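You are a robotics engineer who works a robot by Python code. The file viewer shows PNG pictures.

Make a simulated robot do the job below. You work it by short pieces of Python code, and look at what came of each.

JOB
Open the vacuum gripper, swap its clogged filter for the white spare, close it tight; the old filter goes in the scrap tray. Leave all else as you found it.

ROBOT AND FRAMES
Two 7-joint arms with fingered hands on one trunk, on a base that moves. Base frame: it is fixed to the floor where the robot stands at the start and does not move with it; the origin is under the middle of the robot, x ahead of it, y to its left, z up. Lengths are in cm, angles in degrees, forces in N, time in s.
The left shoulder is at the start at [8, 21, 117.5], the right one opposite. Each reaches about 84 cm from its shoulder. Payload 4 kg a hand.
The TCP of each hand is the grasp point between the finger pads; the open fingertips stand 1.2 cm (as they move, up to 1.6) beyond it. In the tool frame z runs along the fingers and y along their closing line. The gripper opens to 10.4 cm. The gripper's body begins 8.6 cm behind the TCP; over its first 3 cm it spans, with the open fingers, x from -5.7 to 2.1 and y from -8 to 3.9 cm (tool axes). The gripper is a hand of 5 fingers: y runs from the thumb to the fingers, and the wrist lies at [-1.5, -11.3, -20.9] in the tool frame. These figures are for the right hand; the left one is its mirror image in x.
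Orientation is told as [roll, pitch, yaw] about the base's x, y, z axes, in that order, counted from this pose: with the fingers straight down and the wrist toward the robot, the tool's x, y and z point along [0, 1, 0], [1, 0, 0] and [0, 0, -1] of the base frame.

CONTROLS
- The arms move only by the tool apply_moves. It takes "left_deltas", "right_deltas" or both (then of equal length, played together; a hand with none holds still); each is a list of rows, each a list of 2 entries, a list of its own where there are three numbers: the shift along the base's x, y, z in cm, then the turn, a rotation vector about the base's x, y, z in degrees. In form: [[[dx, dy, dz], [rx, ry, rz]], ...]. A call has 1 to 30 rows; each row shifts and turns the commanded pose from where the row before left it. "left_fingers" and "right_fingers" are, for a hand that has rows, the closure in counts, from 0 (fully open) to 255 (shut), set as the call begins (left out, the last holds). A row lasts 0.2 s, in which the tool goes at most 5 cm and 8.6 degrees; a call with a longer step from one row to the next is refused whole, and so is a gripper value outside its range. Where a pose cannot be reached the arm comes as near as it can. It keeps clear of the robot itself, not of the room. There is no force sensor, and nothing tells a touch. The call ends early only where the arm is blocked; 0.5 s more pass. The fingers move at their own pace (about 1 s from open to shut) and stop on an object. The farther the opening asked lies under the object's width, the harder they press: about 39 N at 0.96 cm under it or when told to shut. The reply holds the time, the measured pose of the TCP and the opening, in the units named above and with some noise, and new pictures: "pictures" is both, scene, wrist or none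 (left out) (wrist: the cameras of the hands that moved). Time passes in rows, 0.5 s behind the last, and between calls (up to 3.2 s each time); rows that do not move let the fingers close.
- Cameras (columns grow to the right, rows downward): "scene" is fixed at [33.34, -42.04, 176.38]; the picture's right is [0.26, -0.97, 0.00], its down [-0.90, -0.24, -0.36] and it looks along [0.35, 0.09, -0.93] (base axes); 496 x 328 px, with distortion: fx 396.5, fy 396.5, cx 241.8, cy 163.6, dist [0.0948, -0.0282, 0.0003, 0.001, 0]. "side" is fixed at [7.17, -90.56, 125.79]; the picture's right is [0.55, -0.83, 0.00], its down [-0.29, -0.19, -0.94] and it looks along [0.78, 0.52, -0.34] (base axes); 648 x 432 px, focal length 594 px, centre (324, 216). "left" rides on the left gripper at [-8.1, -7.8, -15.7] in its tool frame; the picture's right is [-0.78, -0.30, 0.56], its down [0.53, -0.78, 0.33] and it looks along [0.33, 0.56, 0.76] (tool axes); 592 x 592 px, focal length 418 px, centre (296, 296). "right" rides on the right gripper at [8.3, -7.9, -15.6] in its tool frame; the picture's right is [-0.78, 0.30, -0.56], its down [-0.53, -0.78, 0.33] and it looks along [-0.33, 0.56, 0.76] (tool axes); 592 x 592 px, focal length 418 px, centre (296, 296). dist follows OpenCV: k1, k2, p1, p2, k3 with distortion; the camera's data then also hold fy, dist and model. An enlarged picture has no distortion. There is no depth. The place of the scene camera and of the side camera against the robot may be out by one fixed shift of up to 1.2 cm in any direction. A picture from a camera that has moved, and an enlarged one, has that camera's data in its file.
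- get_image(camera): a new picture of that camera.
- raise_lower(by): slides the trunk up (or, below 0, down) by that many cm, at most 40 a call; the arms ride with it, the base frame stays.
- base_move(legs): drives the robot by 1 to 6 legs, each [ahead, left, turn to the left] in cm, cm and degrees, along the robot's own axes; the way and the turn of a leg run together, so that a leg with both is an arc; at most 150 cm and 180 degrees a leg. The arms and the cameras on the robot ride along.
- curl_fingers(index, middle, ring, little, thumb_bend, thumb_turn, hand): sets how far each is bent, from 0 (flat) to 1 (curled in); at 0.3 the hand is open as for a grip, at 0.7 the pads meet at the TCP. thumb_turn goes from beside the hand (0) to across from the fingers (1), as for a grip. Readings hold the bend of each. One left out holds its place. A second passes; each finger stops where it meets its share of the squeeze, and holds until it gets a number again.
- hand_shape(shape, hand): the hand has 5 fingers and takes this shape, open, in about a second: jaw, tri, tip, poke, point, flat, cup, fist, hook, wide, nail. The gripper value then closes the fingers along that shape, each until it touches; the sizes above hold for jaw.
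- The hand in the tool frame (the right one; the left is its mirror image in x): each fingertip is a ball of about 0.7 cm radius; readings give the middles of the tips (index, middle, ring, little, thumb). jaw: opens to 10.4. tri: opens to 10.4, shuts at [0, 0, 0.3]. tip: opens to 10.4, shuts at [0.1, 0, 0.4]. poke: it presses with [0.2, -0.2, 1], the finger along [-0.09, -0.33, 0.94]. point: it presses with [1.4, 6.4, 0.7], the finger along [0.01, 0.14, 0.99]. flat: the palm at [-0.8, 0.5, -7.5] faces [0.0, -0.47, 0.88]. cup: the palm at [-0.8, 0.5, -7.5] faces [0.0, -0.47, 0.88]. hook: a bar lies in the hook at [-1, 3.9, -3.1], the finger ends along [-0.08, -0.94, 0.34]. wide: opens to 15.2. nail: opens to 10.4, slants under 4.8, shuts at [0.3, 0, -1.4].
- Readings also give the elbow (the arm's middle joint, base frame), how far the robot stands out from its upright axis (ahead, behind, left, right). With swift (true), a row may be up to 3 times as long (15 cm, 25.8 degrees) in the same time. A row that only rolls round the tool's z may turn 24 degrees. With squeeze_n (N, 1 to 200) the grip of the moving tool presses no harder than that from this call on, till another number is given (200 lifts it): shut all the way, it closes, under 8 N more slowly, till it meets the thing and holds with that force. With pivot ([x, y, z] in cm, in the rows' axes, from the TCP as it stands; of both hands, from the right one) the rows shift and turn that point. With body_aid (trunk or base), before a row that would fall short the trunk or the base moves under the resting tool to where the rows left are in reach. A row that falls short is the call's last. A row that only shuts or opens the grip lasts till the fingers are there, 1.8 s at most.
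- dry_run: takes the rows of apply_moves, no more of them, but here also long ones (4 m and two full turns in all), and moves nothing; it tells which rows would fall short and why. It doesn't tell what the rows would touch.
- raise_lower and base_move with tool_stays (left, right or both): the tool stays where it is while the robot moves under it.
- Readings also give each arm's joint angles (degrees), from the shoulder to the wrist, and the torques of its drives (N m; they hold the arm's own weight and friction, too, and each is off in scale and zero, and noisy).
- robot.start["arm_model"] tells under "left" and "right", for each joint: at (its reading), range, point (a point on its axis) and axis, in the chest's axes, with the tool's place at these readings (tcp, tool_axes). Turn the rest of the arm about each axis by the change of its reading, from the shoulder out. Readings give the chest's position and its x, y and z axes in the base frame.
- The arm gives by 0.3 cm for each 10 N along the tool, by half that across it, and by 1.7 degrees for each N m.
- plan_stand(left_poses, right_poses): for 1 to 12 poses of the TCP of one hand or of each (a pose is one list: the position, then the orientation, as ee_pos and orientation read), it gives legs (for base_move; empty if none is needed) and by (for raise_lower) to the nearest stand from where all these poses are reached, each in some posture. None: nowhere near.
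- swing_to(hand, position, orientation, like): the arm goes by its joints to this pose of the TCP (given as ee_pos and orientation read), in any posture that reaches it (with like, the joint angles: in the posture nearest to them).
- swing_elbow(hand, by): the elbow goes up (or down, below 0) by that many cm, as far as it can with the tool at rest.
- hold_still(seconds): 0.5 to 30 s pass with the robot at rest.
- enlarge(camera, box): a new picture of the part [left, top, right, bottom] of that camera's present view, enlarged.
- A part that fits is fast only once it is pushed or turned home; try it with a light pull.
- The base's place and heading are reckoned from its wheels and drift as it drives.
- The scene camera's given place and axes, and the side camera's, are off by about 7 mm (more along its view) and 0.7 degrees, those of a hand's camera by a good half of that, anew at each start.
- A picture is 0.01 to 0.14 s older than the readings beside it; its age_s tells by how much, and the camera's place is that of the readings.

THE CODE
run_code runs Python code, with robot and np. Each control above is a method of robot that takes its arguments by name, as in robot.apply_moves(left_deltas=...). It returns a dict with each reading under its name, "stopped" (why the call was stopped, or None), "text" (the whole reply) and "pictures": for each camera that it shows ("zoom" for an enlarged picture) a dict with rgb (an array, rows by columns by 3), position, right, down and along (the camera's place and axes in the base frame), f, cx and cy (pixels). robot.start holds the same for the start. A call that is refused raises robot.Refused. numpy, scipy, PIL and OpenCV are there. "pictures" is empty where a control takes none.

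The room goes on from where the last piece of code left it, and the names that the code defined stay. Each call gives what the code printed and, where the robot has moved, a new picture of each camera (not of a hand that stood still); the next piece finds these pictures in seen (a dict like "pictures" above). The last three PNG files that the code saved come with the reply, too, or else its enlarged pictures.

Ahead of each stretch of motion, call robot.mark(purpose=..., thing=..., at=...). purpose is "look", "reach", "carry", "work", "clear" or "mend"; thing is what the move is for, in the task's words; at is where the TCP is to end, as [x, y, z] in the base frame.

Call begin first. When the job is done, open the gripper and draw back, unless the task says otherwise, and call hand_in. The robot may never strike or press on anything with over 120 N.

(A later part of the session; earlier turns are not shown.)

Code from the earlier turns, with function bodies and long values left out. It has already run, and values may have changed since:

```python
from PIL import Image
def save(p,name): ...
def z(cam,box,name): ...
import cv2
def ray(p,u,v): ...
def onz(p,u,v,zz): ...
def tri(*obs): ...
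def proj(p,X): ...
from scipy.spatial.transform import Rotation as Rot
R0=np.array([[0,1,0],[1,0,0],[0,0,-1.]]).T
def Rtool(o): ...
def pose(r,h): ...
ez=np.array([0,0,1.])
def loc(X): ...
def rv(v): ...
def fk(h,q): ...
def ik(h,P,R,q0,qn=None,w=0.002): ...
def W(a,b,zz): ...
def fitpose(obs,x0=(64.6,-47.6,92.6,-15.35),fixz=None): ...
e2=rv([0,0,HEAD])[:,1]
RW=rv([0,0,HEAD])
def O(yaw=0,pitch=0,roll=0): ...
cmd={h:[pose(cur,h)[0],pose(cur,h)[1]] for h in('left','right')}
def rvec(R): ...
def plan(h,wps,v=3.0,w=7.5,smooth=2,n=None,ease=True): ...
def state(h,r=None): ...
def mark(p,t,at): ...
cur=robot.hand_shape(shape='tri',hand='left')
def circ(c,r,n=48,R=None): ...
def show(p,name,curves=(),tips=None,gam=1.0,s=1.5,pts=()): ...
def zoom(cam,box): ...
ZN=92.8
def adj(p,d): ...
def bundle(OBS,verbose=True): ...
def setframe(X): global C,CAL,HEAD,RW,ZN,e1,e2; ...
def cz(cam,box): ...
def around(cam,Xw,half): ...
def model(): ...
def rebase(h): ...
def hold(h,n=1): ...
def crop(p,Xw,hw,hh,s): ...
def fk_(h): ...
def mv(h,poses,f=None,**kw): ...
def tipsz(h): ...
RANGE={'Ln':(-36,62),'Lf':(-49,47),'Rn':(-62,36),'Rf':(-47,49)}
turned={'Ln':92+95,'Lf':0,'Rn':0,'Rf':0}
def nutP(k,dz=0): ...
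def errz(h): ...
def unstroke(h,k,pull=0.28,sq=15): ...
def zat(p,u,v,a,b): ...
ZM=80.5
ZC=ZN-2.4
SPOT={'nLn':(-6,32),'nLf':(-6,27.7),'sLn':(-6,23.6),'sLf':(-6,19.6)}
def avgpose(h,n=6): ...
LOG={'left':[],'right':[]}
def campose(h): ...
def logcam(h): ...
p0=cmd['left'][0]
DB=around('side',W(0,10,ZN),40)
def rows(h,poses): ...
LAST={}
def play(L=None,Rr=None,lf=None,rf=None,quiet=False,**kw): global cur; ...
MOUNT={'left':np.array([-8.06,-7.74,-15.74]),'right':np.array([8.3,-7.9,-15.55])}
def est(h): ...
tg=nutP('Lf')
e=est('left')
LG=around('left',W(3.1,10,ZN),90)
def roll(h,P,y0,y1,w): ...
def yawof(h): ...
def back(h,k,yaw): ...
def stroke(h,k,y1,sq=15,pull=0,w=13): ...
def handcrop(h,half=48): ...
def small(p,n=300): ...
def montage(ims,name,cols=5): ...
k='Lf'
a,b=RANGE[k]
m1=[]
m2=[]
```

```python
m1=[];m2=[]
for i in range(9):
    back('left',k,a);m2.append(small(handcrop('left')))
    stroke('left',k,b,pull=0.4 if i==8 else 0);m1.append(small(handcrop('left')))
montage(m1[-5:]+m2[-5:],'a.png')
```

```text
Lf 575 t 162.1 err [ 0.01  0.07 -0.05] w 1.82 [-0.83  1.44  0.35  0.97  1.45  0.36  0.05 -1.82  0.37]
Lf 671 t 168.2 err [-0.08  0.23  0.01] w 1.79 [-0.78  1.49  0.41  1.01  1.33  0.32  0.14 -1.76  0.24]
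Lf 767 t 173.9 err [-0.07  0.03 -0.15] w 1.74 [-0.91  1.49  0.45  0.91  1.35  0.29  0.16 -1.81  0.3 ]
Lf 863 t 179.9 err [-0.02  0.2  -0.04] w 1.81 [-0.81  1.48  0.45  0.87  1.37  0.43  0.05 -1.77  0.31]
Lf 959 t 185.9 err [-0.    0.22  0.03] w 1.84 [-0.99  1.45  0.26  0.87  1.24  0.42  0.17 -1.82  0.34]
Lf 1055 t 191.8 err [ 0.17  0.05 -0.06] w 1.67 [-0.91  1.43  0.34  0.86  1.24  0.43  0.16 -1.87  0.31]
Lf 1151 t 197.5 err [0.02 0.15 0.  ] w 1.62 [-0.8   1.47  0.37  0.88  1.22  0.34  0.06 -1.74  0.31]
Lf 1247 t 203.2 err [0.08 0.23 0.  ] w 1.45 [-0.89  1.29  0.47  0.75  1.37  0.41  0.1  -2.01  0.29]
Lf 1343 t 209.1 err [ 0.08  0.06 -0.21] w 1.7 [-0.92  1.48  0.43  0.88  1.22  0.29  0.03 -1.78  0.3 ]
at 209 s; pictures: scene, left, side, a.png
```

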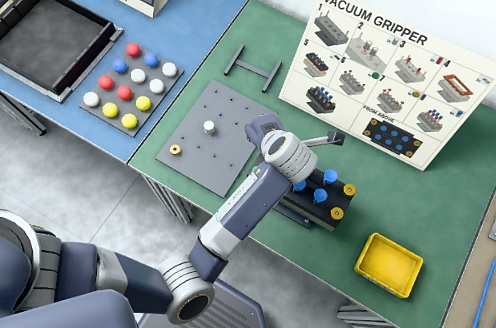

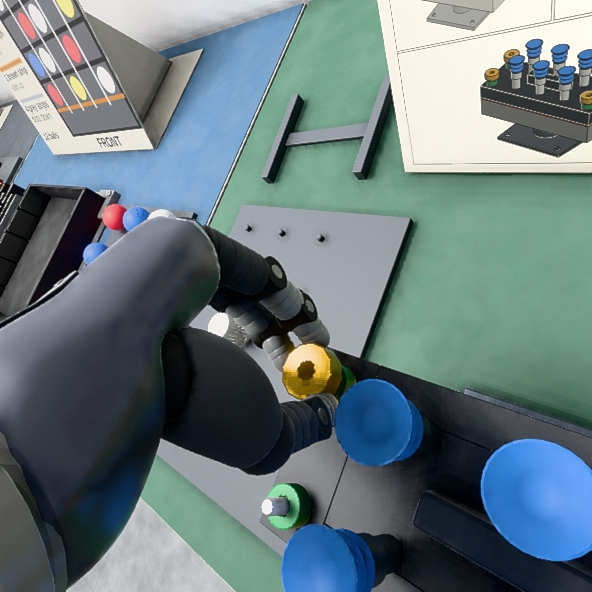

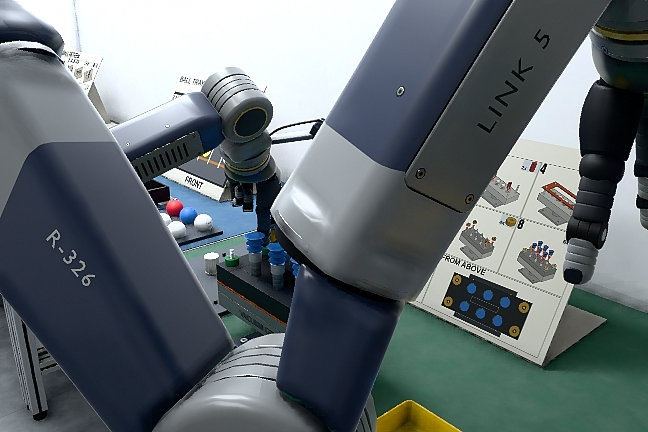

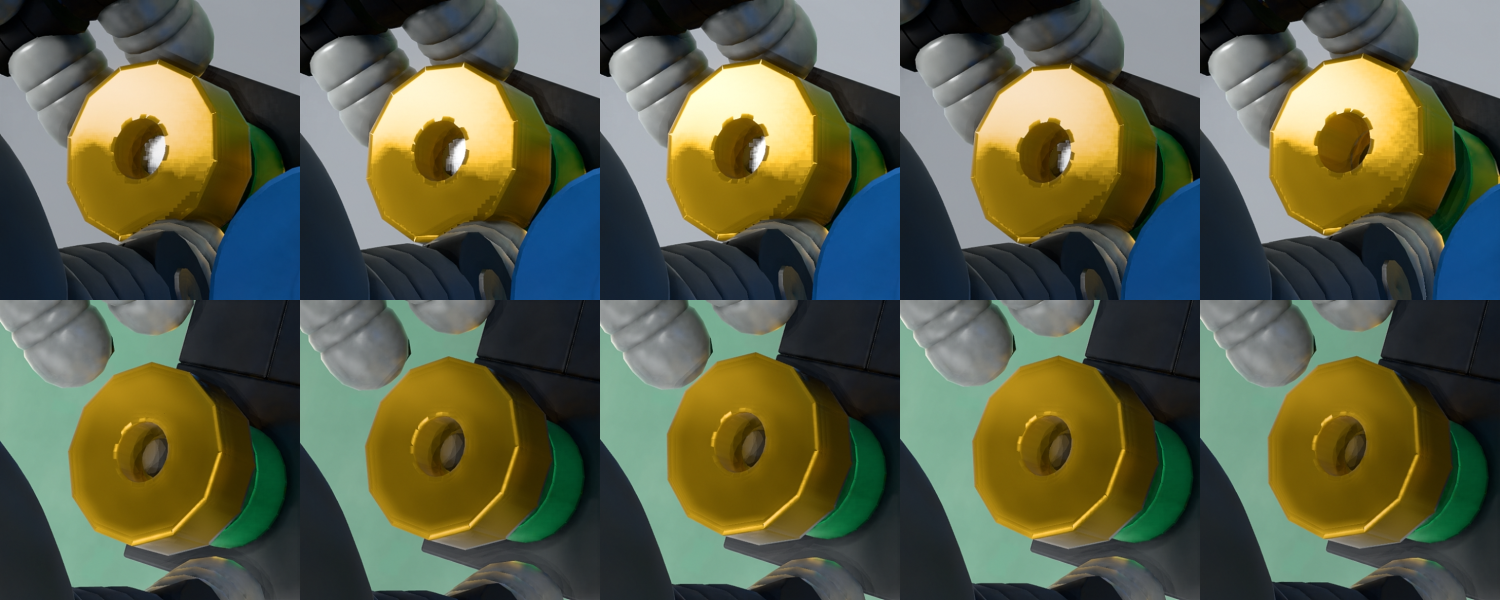

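```python
p0=cmd['left'][0].copy()
tg=W(*SPOT['nLf'],ZM+1.35)
mark('carry','far left nut to the mat',tg)
ps=[(p0+0.5*ez,cmd['left'][1]),(p0+1.2*ez,cmd['left'][1])]
save_=cmd['left'];cmd['left']=list(ps[-1])
ps+=plan('left',[(p0+2.3*ez+1.0*e2,None),(W(-1,20,95.5),O(30)),(W(*SPOT['nLf'],87),O(5)),(W(*SPOT['nLf'],ZM+2.2),None)],v=3.2)
ps+=[(tg+0.4*ez,O(5)),(tg,O(5))];cmd['left']=save_
mv('left',ps)
m=[small(handcrop('left'))]
mark('clear','far left nut',tg+4*ez)
mv('left',hold('left'),168);m.append(small(handcrop('left')))
tg=W(-3.1,10,ZC+1.35)
mark('reach','near left spacer',tg)
p0=cmd['left'][0]
mv('left',plan('left',[(p0+5*ez,None),(W(-5,19,95),O(0)),(W(-3.1,10.8,97),O(-15)),(W(-3.1,10,94.2),O(-15))],v=3.5),175)
montage(m,'a.png')
sp=[circ(W(-3.1,10,ZC+1.0),0.98),circ(W(-3.1,10,ZC),0.98),circ(W(-3.1,10,ZN-0.25),0.3)]
LG=around('left',W(-3.1,10,ZN),90);show(LG,'b.png',sp,'left',s=1)
DB=around('side',W(-3.1,10,ZN-0.5),36);show(DB,'c.png',sp,'left',gam=0.7)
```

```text
left t=212.5 loc=[-5.92 27.76 82.03] rpy=[0.   0.   4.91] err=[0.08 0.07 0.18] rerr=[ 0.    0.   -0.09] w=1.75 q=[-47.9, -10.4, 50.5, 102.3, 6.1, -58.5, 3.4]
left t=214.0 loc=[-5.88 27.73 82.01] rpy=[-0.    0.1   4.81] err=[0.12 0.03 0.16] rerr=[-0.01  0.1  -0.19] w=3.82 q=[-48.0, -10.3, 50.7, 102.2, 6.1, -58.6, 3.2]
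left t=216.6 loc=[-3.14 10.1  94.02] rpy=[ -0.2    0.1  -14.89] err=[-0.04  0.09 -0.18] rerr=[-0.17  0.15  0.11] w=3.22 q=[-56.4, 16.5, 43.8, 109.0, -7.9, -83.8, -7.2]
at 217 s; pictures: scene, left, side, a.png, b.png, c.png
```

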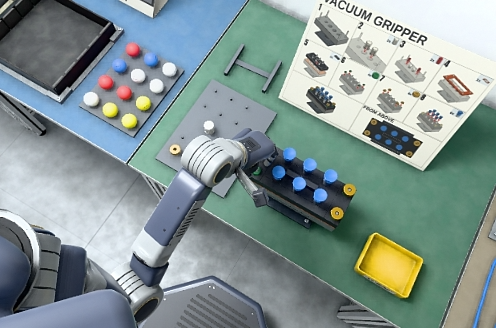

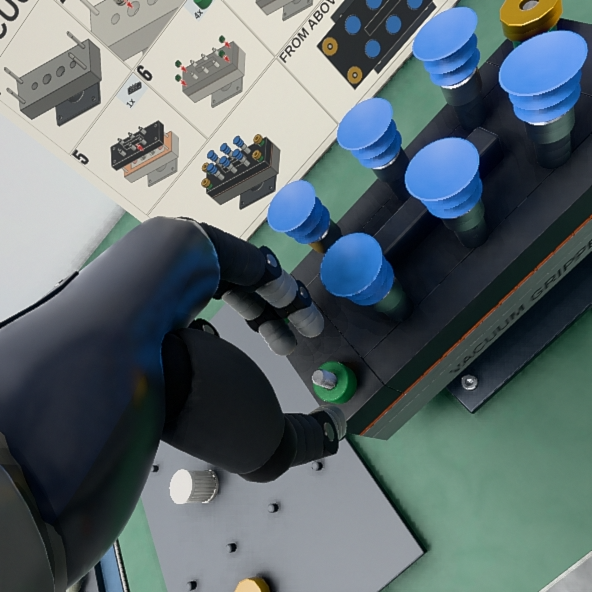

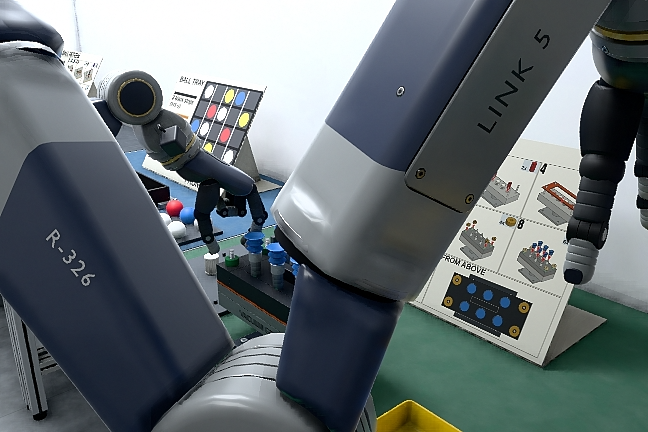

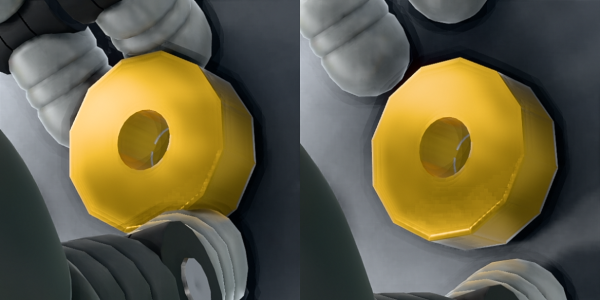

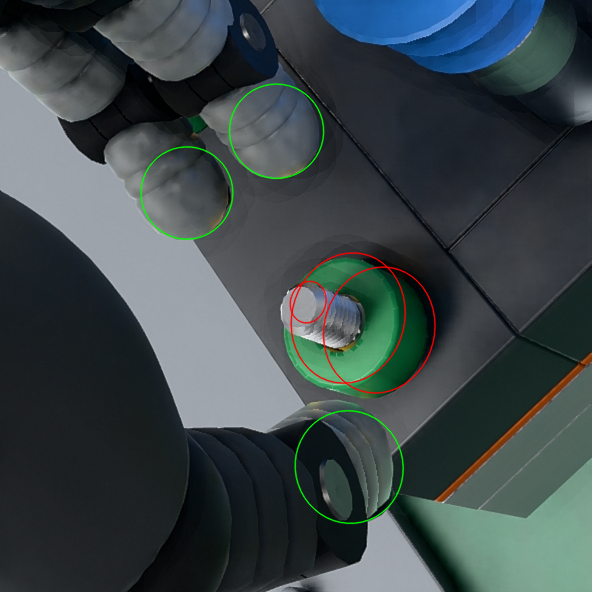

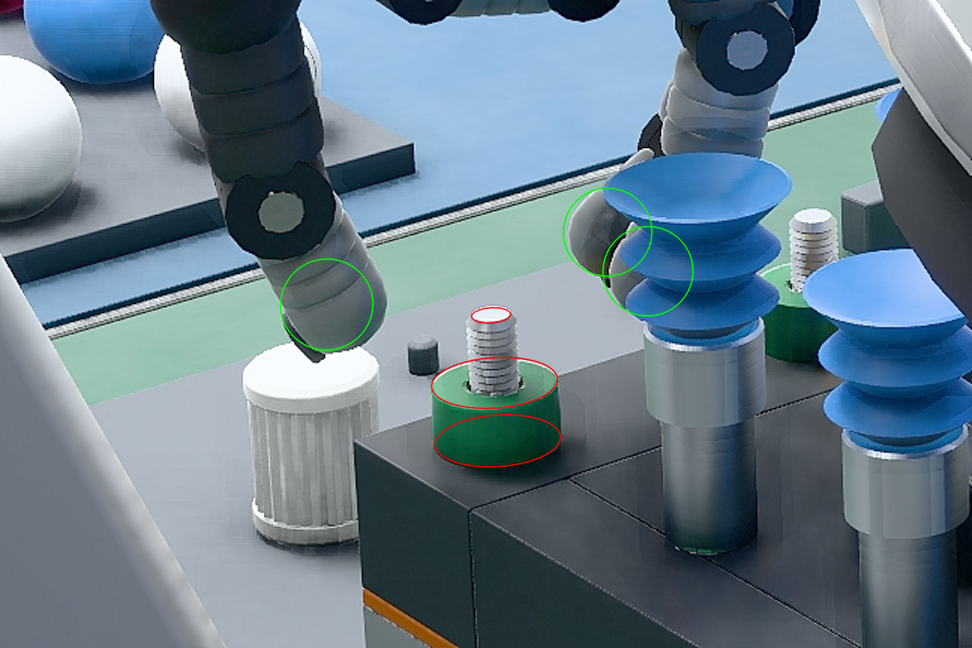

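```python
ZM=80.72
tg=W(-3.1,10,ZC+1.15)
mv('left',plan('left',[(tg,None)],v=0.8))
DB=around('side',W(-3.1,10,ZC+1),36);show(DB,'a.png',[],'left',gam=0.7)
mv('left',hold('left'),255,squeeze_n=8);print(tipsz('left'))
DB=around('side',W(-3.1,10,ZC+1),36);show(DB,'b.png',[],'left',gam=0.7)
save(handcrop('left'),'c.png')
```

```text
left t=217.9 loc=[-3.05 10.06 92.1 ] rpy=[ -0.3    0.   -14.89] err=[0.04 0.05 0.11] rerr=[-0.29  0.08  0.11] w=3.21 q=[-57.0, 13.8, 43.9, 106.8, -6.5, -79.5, -5.6]
left t=219.1 loc=[-3.01 10.07 92.13] rpy=[ -0.4    0.   -14.89] err=[0.08 0.07 0.14] rerr=[-0.39  0.1   0.11] w=0.99 q=[-57.0, 13.9, 43.9, 106.8, -6.5, -79.5, -5.7]
[-0.85  0.72  0.47  0.85  0.85  0.46 -0.09 -2.07  0.32]
at 219 s; pictures: scene, left, side, a.png, b.png, c.png
```

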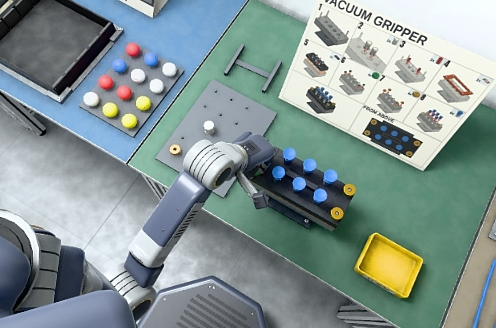

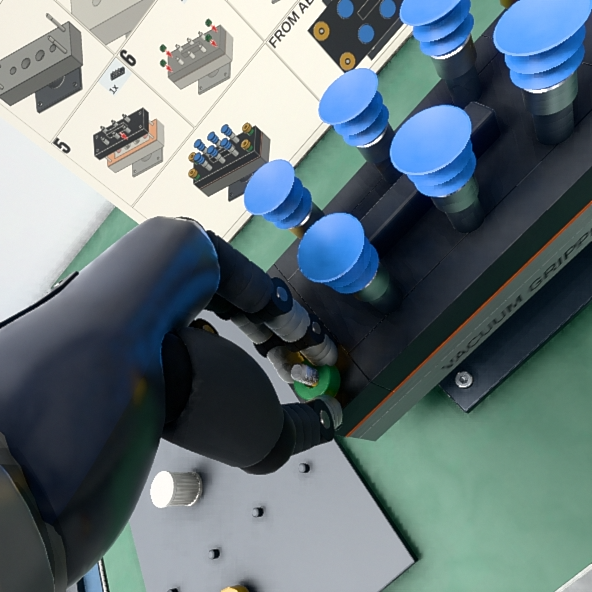

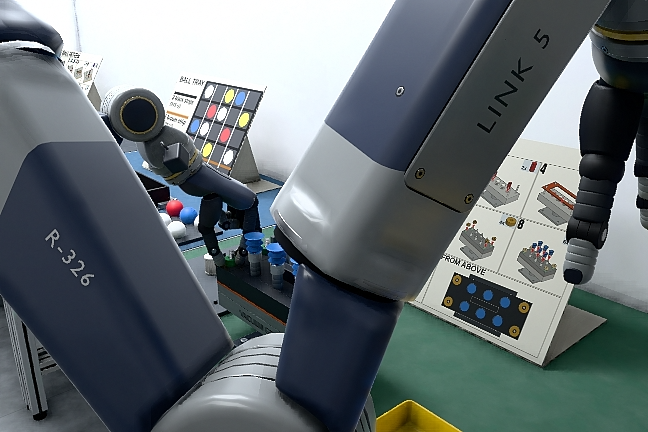

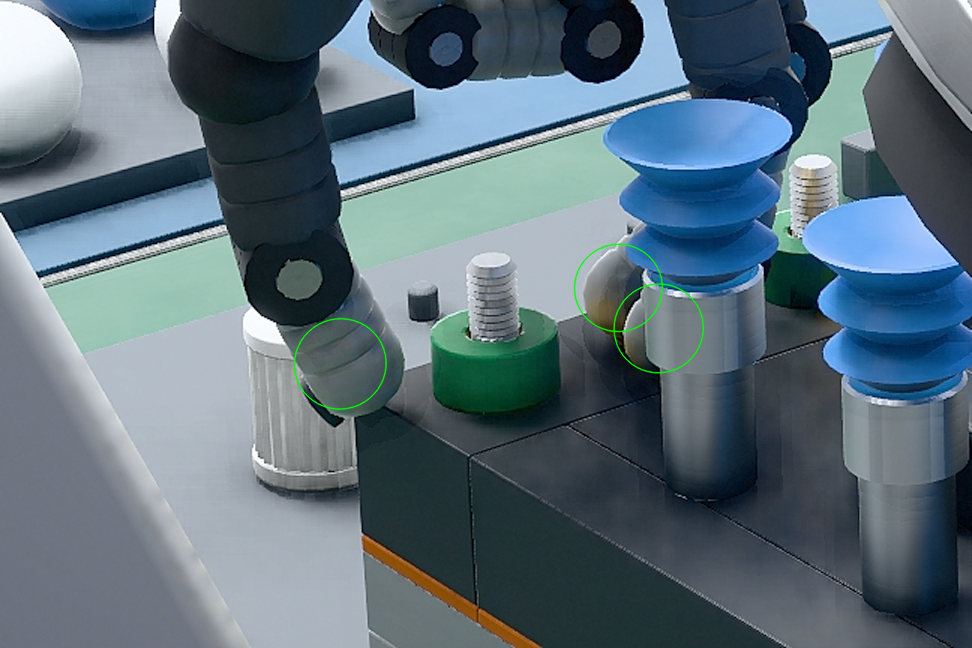

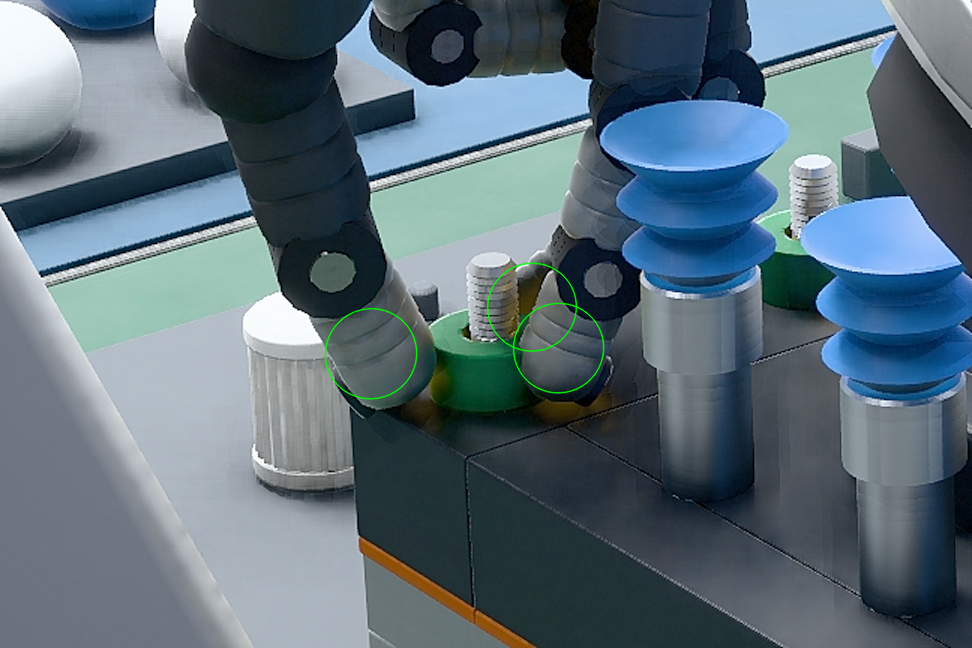

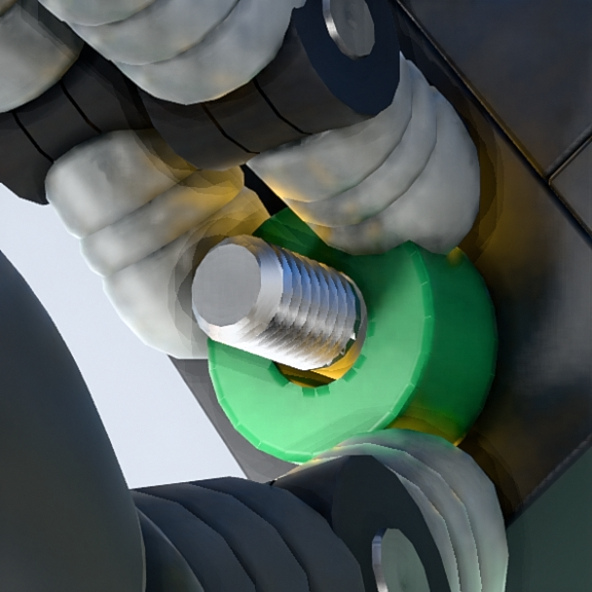

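```python
mark('carry','near left spacer to the mat',W(*SPOT['sLn'],ZM+1.3))
p0=cmd['left'][0].copy()
mv('left',[(p0+0.2*i*ez,cmd['left'][1]) for i in (1,2,3)]);print(tipsz('left'))
DB=around('side',W(-3.1,10,ZC+1),36);show(DB,'b.png',[],None,gam=0.7)
save(handcrop('left'),'c.png')
```

```text
left t=220.3 loc=[-3.05  9.79 92.37] rpy=[ -0.3    0.1  -15.09] err=[ 0.05 -0.21 -0.22] rerr=[-0.26  0.17 -0.09] w=0.19 q=[-56.8, 14.5, 43.7, 107.1, -6.8, -80.6, -5.9]
[-0.9   0.04  0.3   0.91  0.74  0.49  0.01 -1.34  0.28]
at 220 s; pictures: scene, left, side, b.png, c.png
```

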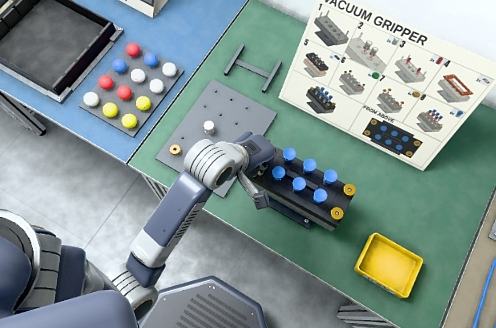

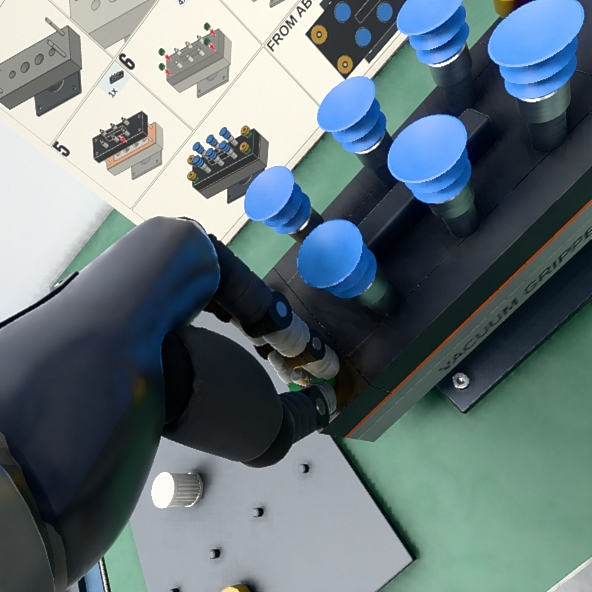

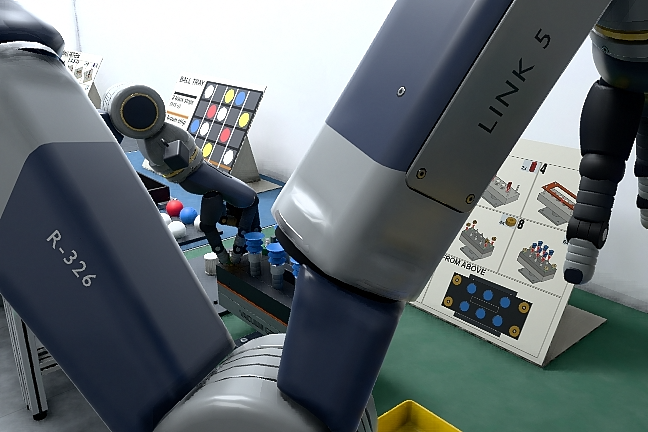

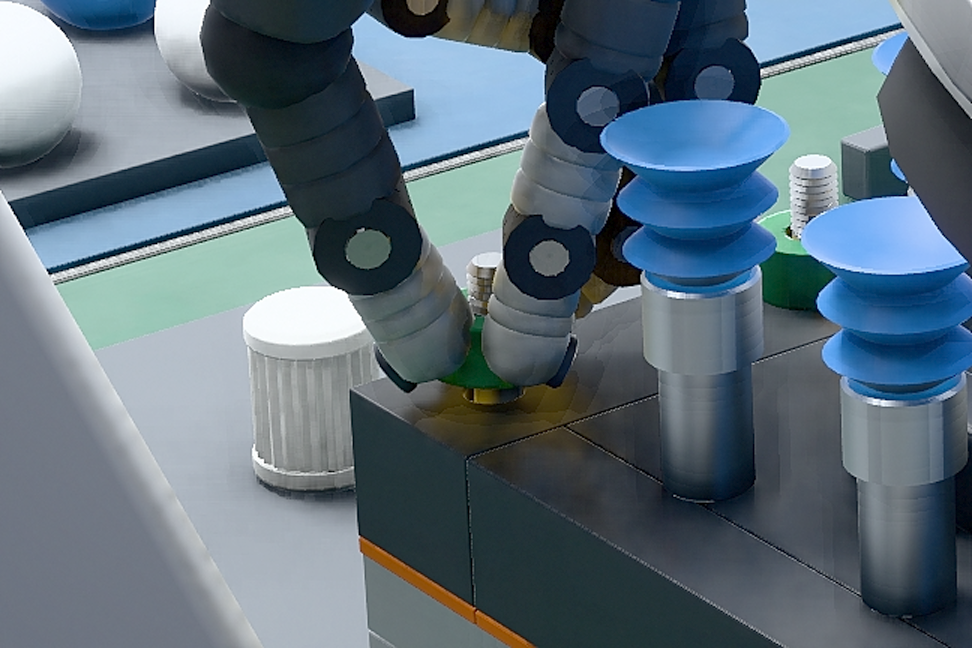

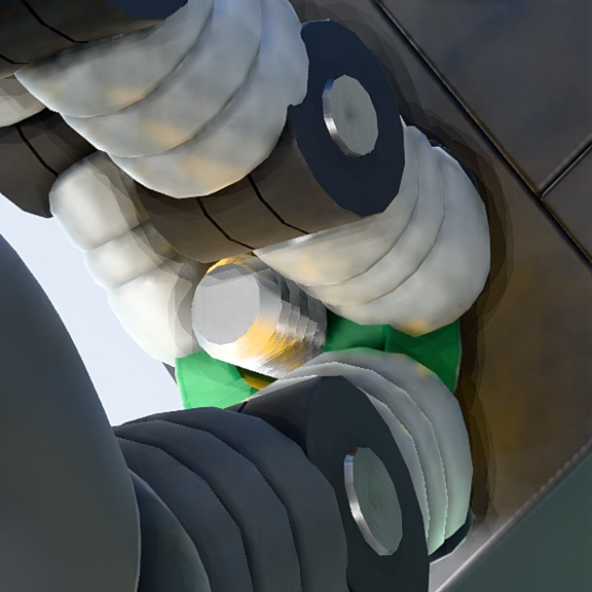

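```python
mv('left',hold('left',2),255,squeeze_n=3);print(tipsz('left'))
DB=around('side',W(-3.1,10,ZC+1),36);show(DB,'b.png',[],None,gam=0.7)
save(handcrop('left'),'c.png')
```

```text
left t=221.2 loc=[-3.03  9.76 92.42] rpy=[ -0.3    0.1  -15.09] err=[ 0.06 -0.24 -0.17] rerr=[-0.26  0.17 -0.09] w=0.19 q=[-56.8, 14.5, 43.6, 107.2, -6.8, -80.6, -5.9]
[-0.76  0.11  0.33  0.9   0.73  0.39  0.03 -1.35  0.27]
at 221 s; pictures: scene, side, b.png, c.png
```

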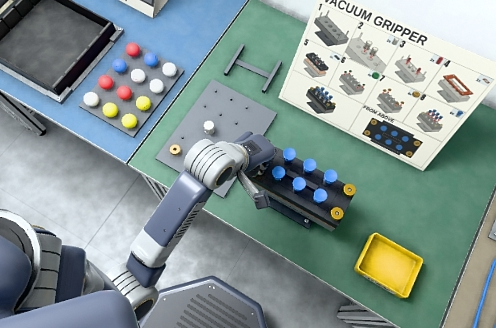

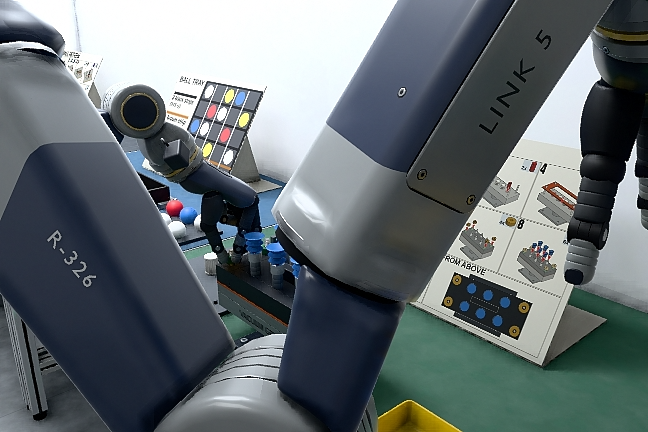

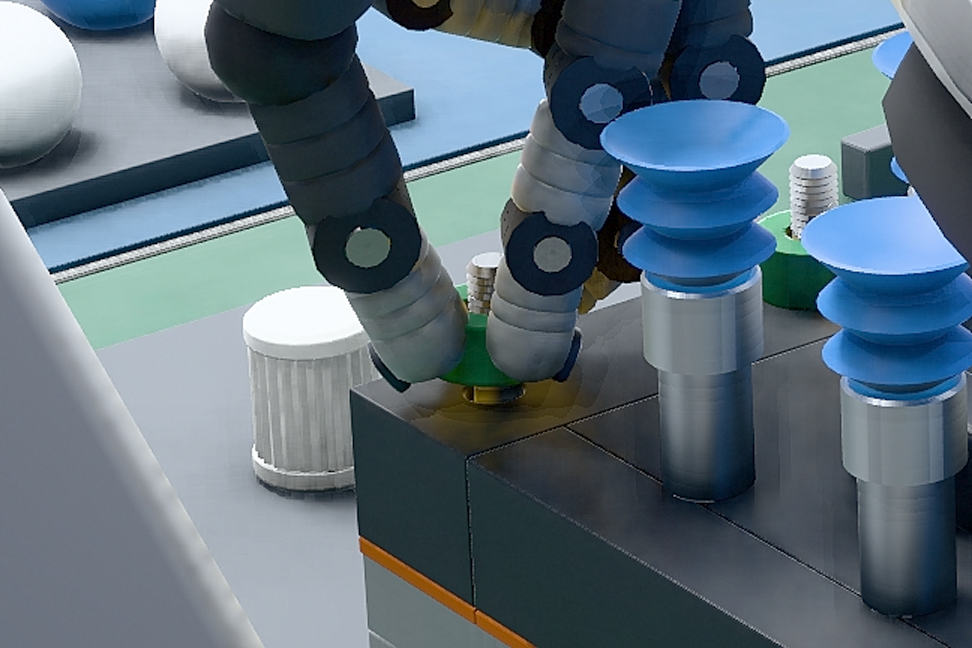

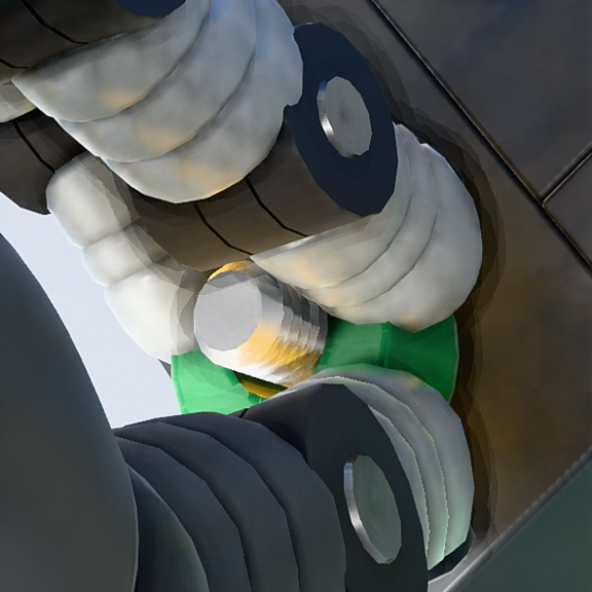

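```python
def toolcam(p,h):
    # picture with the camera's pose in the tool frame (fixed mount + fitted correction)
    M=np.mean([l[1] for l in LOG[h]],0);U,_,V=np.linalg.svd(M);M=U@V
    q=dict(p.get('raw',p));q['position']=MOUNT[h].copy();q['right'],q['down'],q['along']=M.T
    return adj(q,CAL[h])
hc=handcrop('left');tc=toolcam(hc,'left')
print('stud top',[onz(tc,228,312,zz) for zz in(-0.6,-0.45)])
print('nut ref',onz(toolcam(hc,'left'),143*592/300,140*592/300,-0.15))
tp=np.array(cur['left_fingertips'])[[0,1,4]]
cv=[]
for Xx in tp:
    d=Xx-tc['position'];d/=np.linalg.norm(d);a_=np.cross(d,[0.3,0.1,1]);a_/=np.linalg.norm(a_)
    cv.append(circ(Xx,0.7,R=np.stack([a_,np.cross(d,a_),d],1)))
c=onz(tc,228,312,-0.57)
cv+=[circ([c[0],c[1],zz],0.98) for zz in(0.15,1.15)]
show(tc,'a.png',cv,None,s=1.5)
save(around('scene',W(-3.1,10,ZC),28),'b.png')
```

```text
stud top [array([ 0.18, -0.16, -0.6 ]), array([ 0.26, -0.09, -0.45])]
nut ref [-0.11  0.08 -0.15]
at 221 s; pictures: a.png, b.png
```

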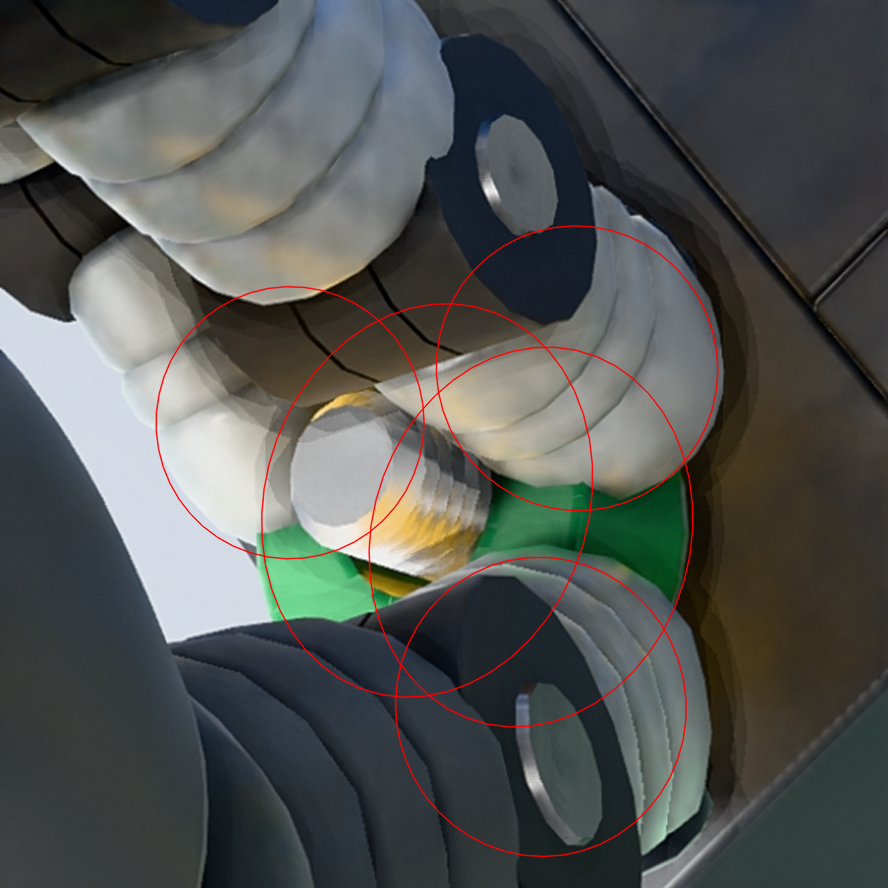

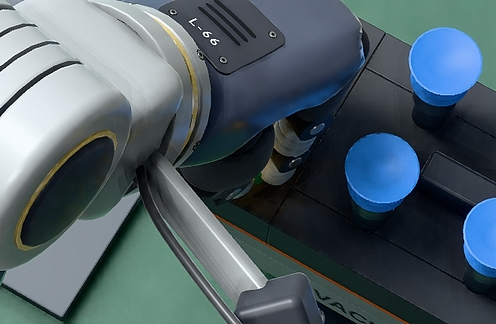

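```python
mv('left',hold('left',2),227,squeeze_n=5);print(tipsz('left'),cur['left_bend'])
DB=around('side',W(-3.1,10,ZC+1),36);show(DB,'b.png',[],None,gam=0.7)
save(handcrop('left'),'c.png')
```

```text
left t=222.7 loc=[-3.01 10.21 92.58] rpy=[ -0.1    0.3  -14.89] err=[ 0.08  0.21 -0.01] rerr=[-0.02  0.32  0.11] w=1.05 q=[-56.7, 14.5, 43.7, 107.3, -6.9, -80.8, -6.1]
[-0.92  1.05  0.38  0.87  1.25  0.37 -0.02 -1.67  0.22] [0.67, 0.67, 1.0, 1.0, 0.65, 1.0]
at 223 s; pictures: scene, left, side, b.png, c.png
```

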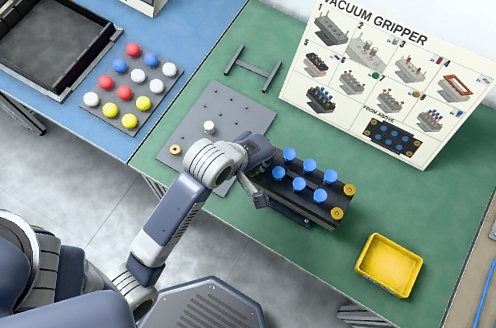

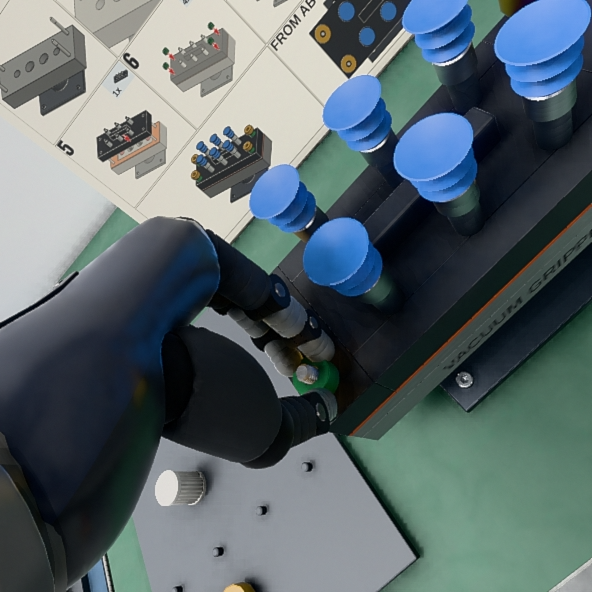

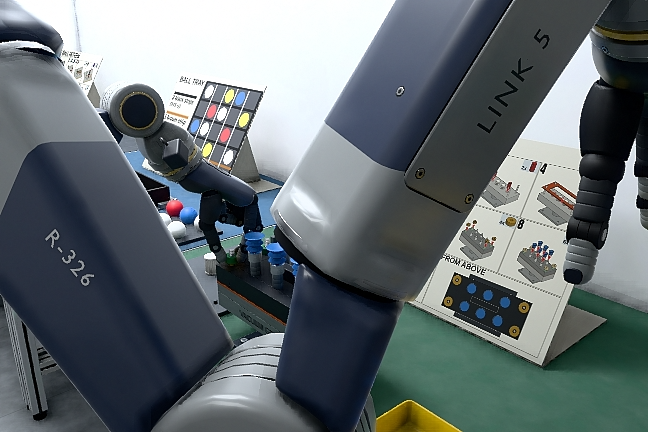

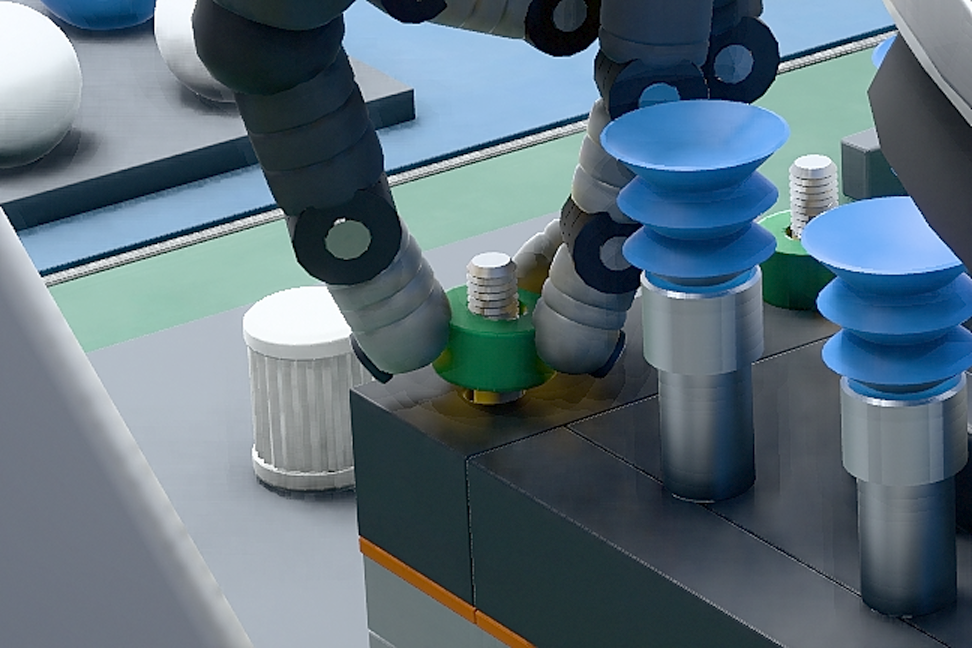

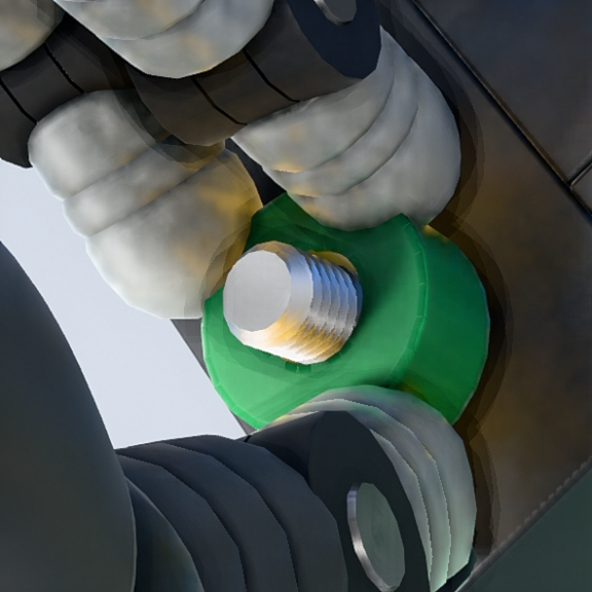

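```python
h0=handcrop('left')
p0=cmd['left'][0].copy()
mv('left',[(p0+0.3*i*ez,cmd['left'][1]) for i in (1,2)]);print(tipsz('left'))
DB=around('side',W(-3.1,10,ZC+1),36);show(DB,'b.png',[],None,gam=0.7)
montage([small(h0,592),small(handcrop('left'),592)],'c.png')
```

```text
left t=223.9 loc=[-2.97  9.95 93.04] rpy=[ -0.1    0.2  -14.89] err=[ 0.12 -0.05 -0.15] rerr=[-0.05  0.22  0.11] w=0.66 q=[-56.4, 15.3, 43.5, 107.9, -7.2, -81.8, -6.4]
[-0.84  0.77  0.6   0.87  1.25  0.37  0.18 -1.56  0.3 ]
at 224 s; pictures: scene, left, side, b.png, c.png
```

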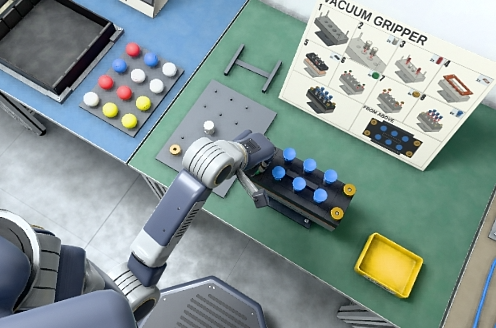

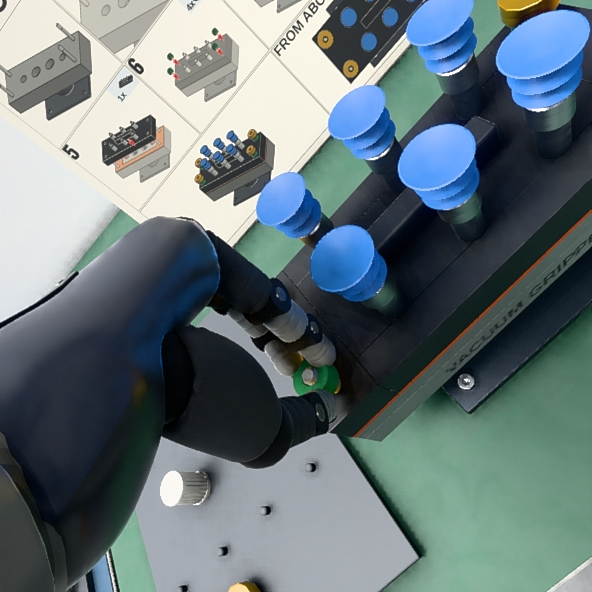

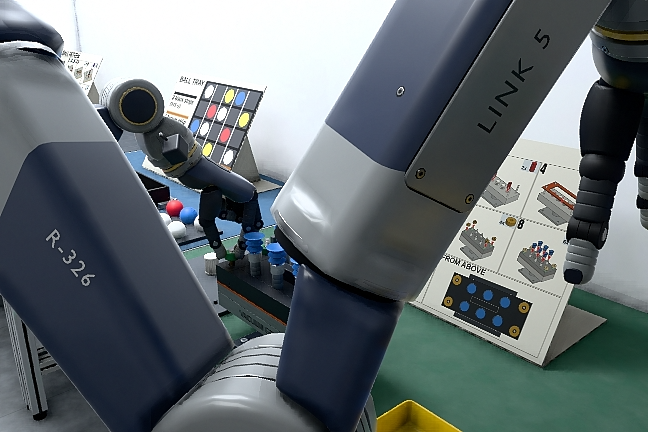

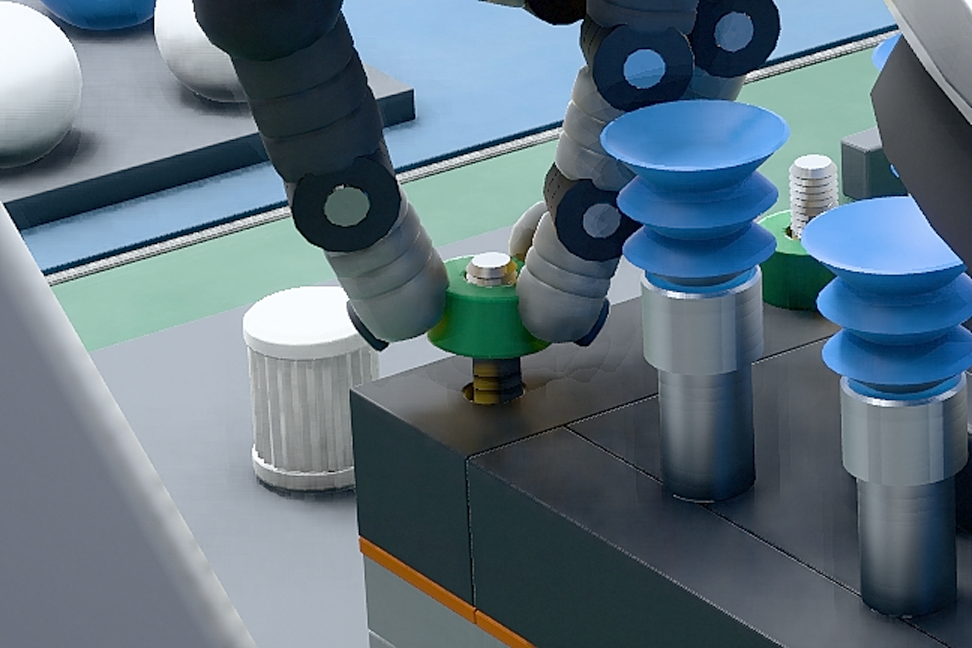

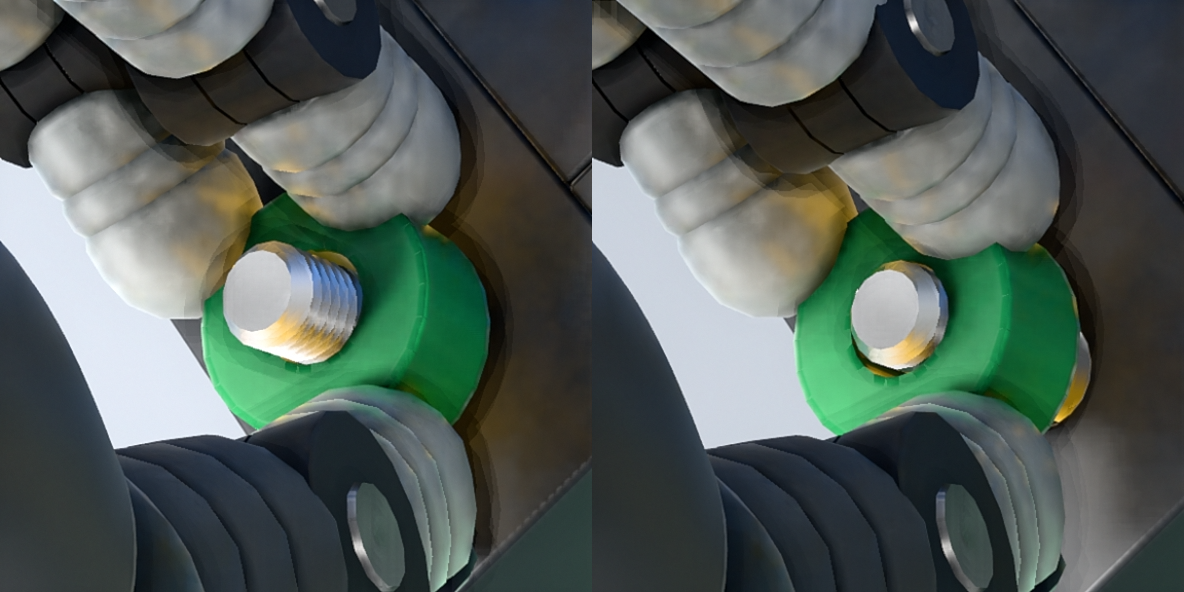

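```python
h0=handcrop('left')
p0=cmd['left'][0].copy()
mv('left',[(p0+0.25*i*ez,cmd['left'][1]) for i in (1,2)],squeeze_n=2);print(tipsz('left'),cur['left_bend'])
DB=around('side',W(-3.1,10,ZC+1.5),36);show(DB,'b.png',[],None,gam=0.7)
montage([small(h0,592),small(handcrop('left'),592)],'c.png')
```

```text
left t=224.8 loc=[-3.01 10.07 93.56] rpy=[ -0.1    0.2  -14.89] err=[ 0.09  0.07 -0.13] rerr=[-0.05  0.22  0.11] w=0.75 q=[-56.0, 16.0, 43.3, 108.5, -7.5, -82.9, -6.8]
[-0.78  0.6   0.51  0.87  1.25  0.37 -0.02 -1.52  0.28] [0.69, 0.66, 1.0, 1.0, 0.64, 1.0]
at 225 s; pictures: scene, left, side, b.png, c.png
```

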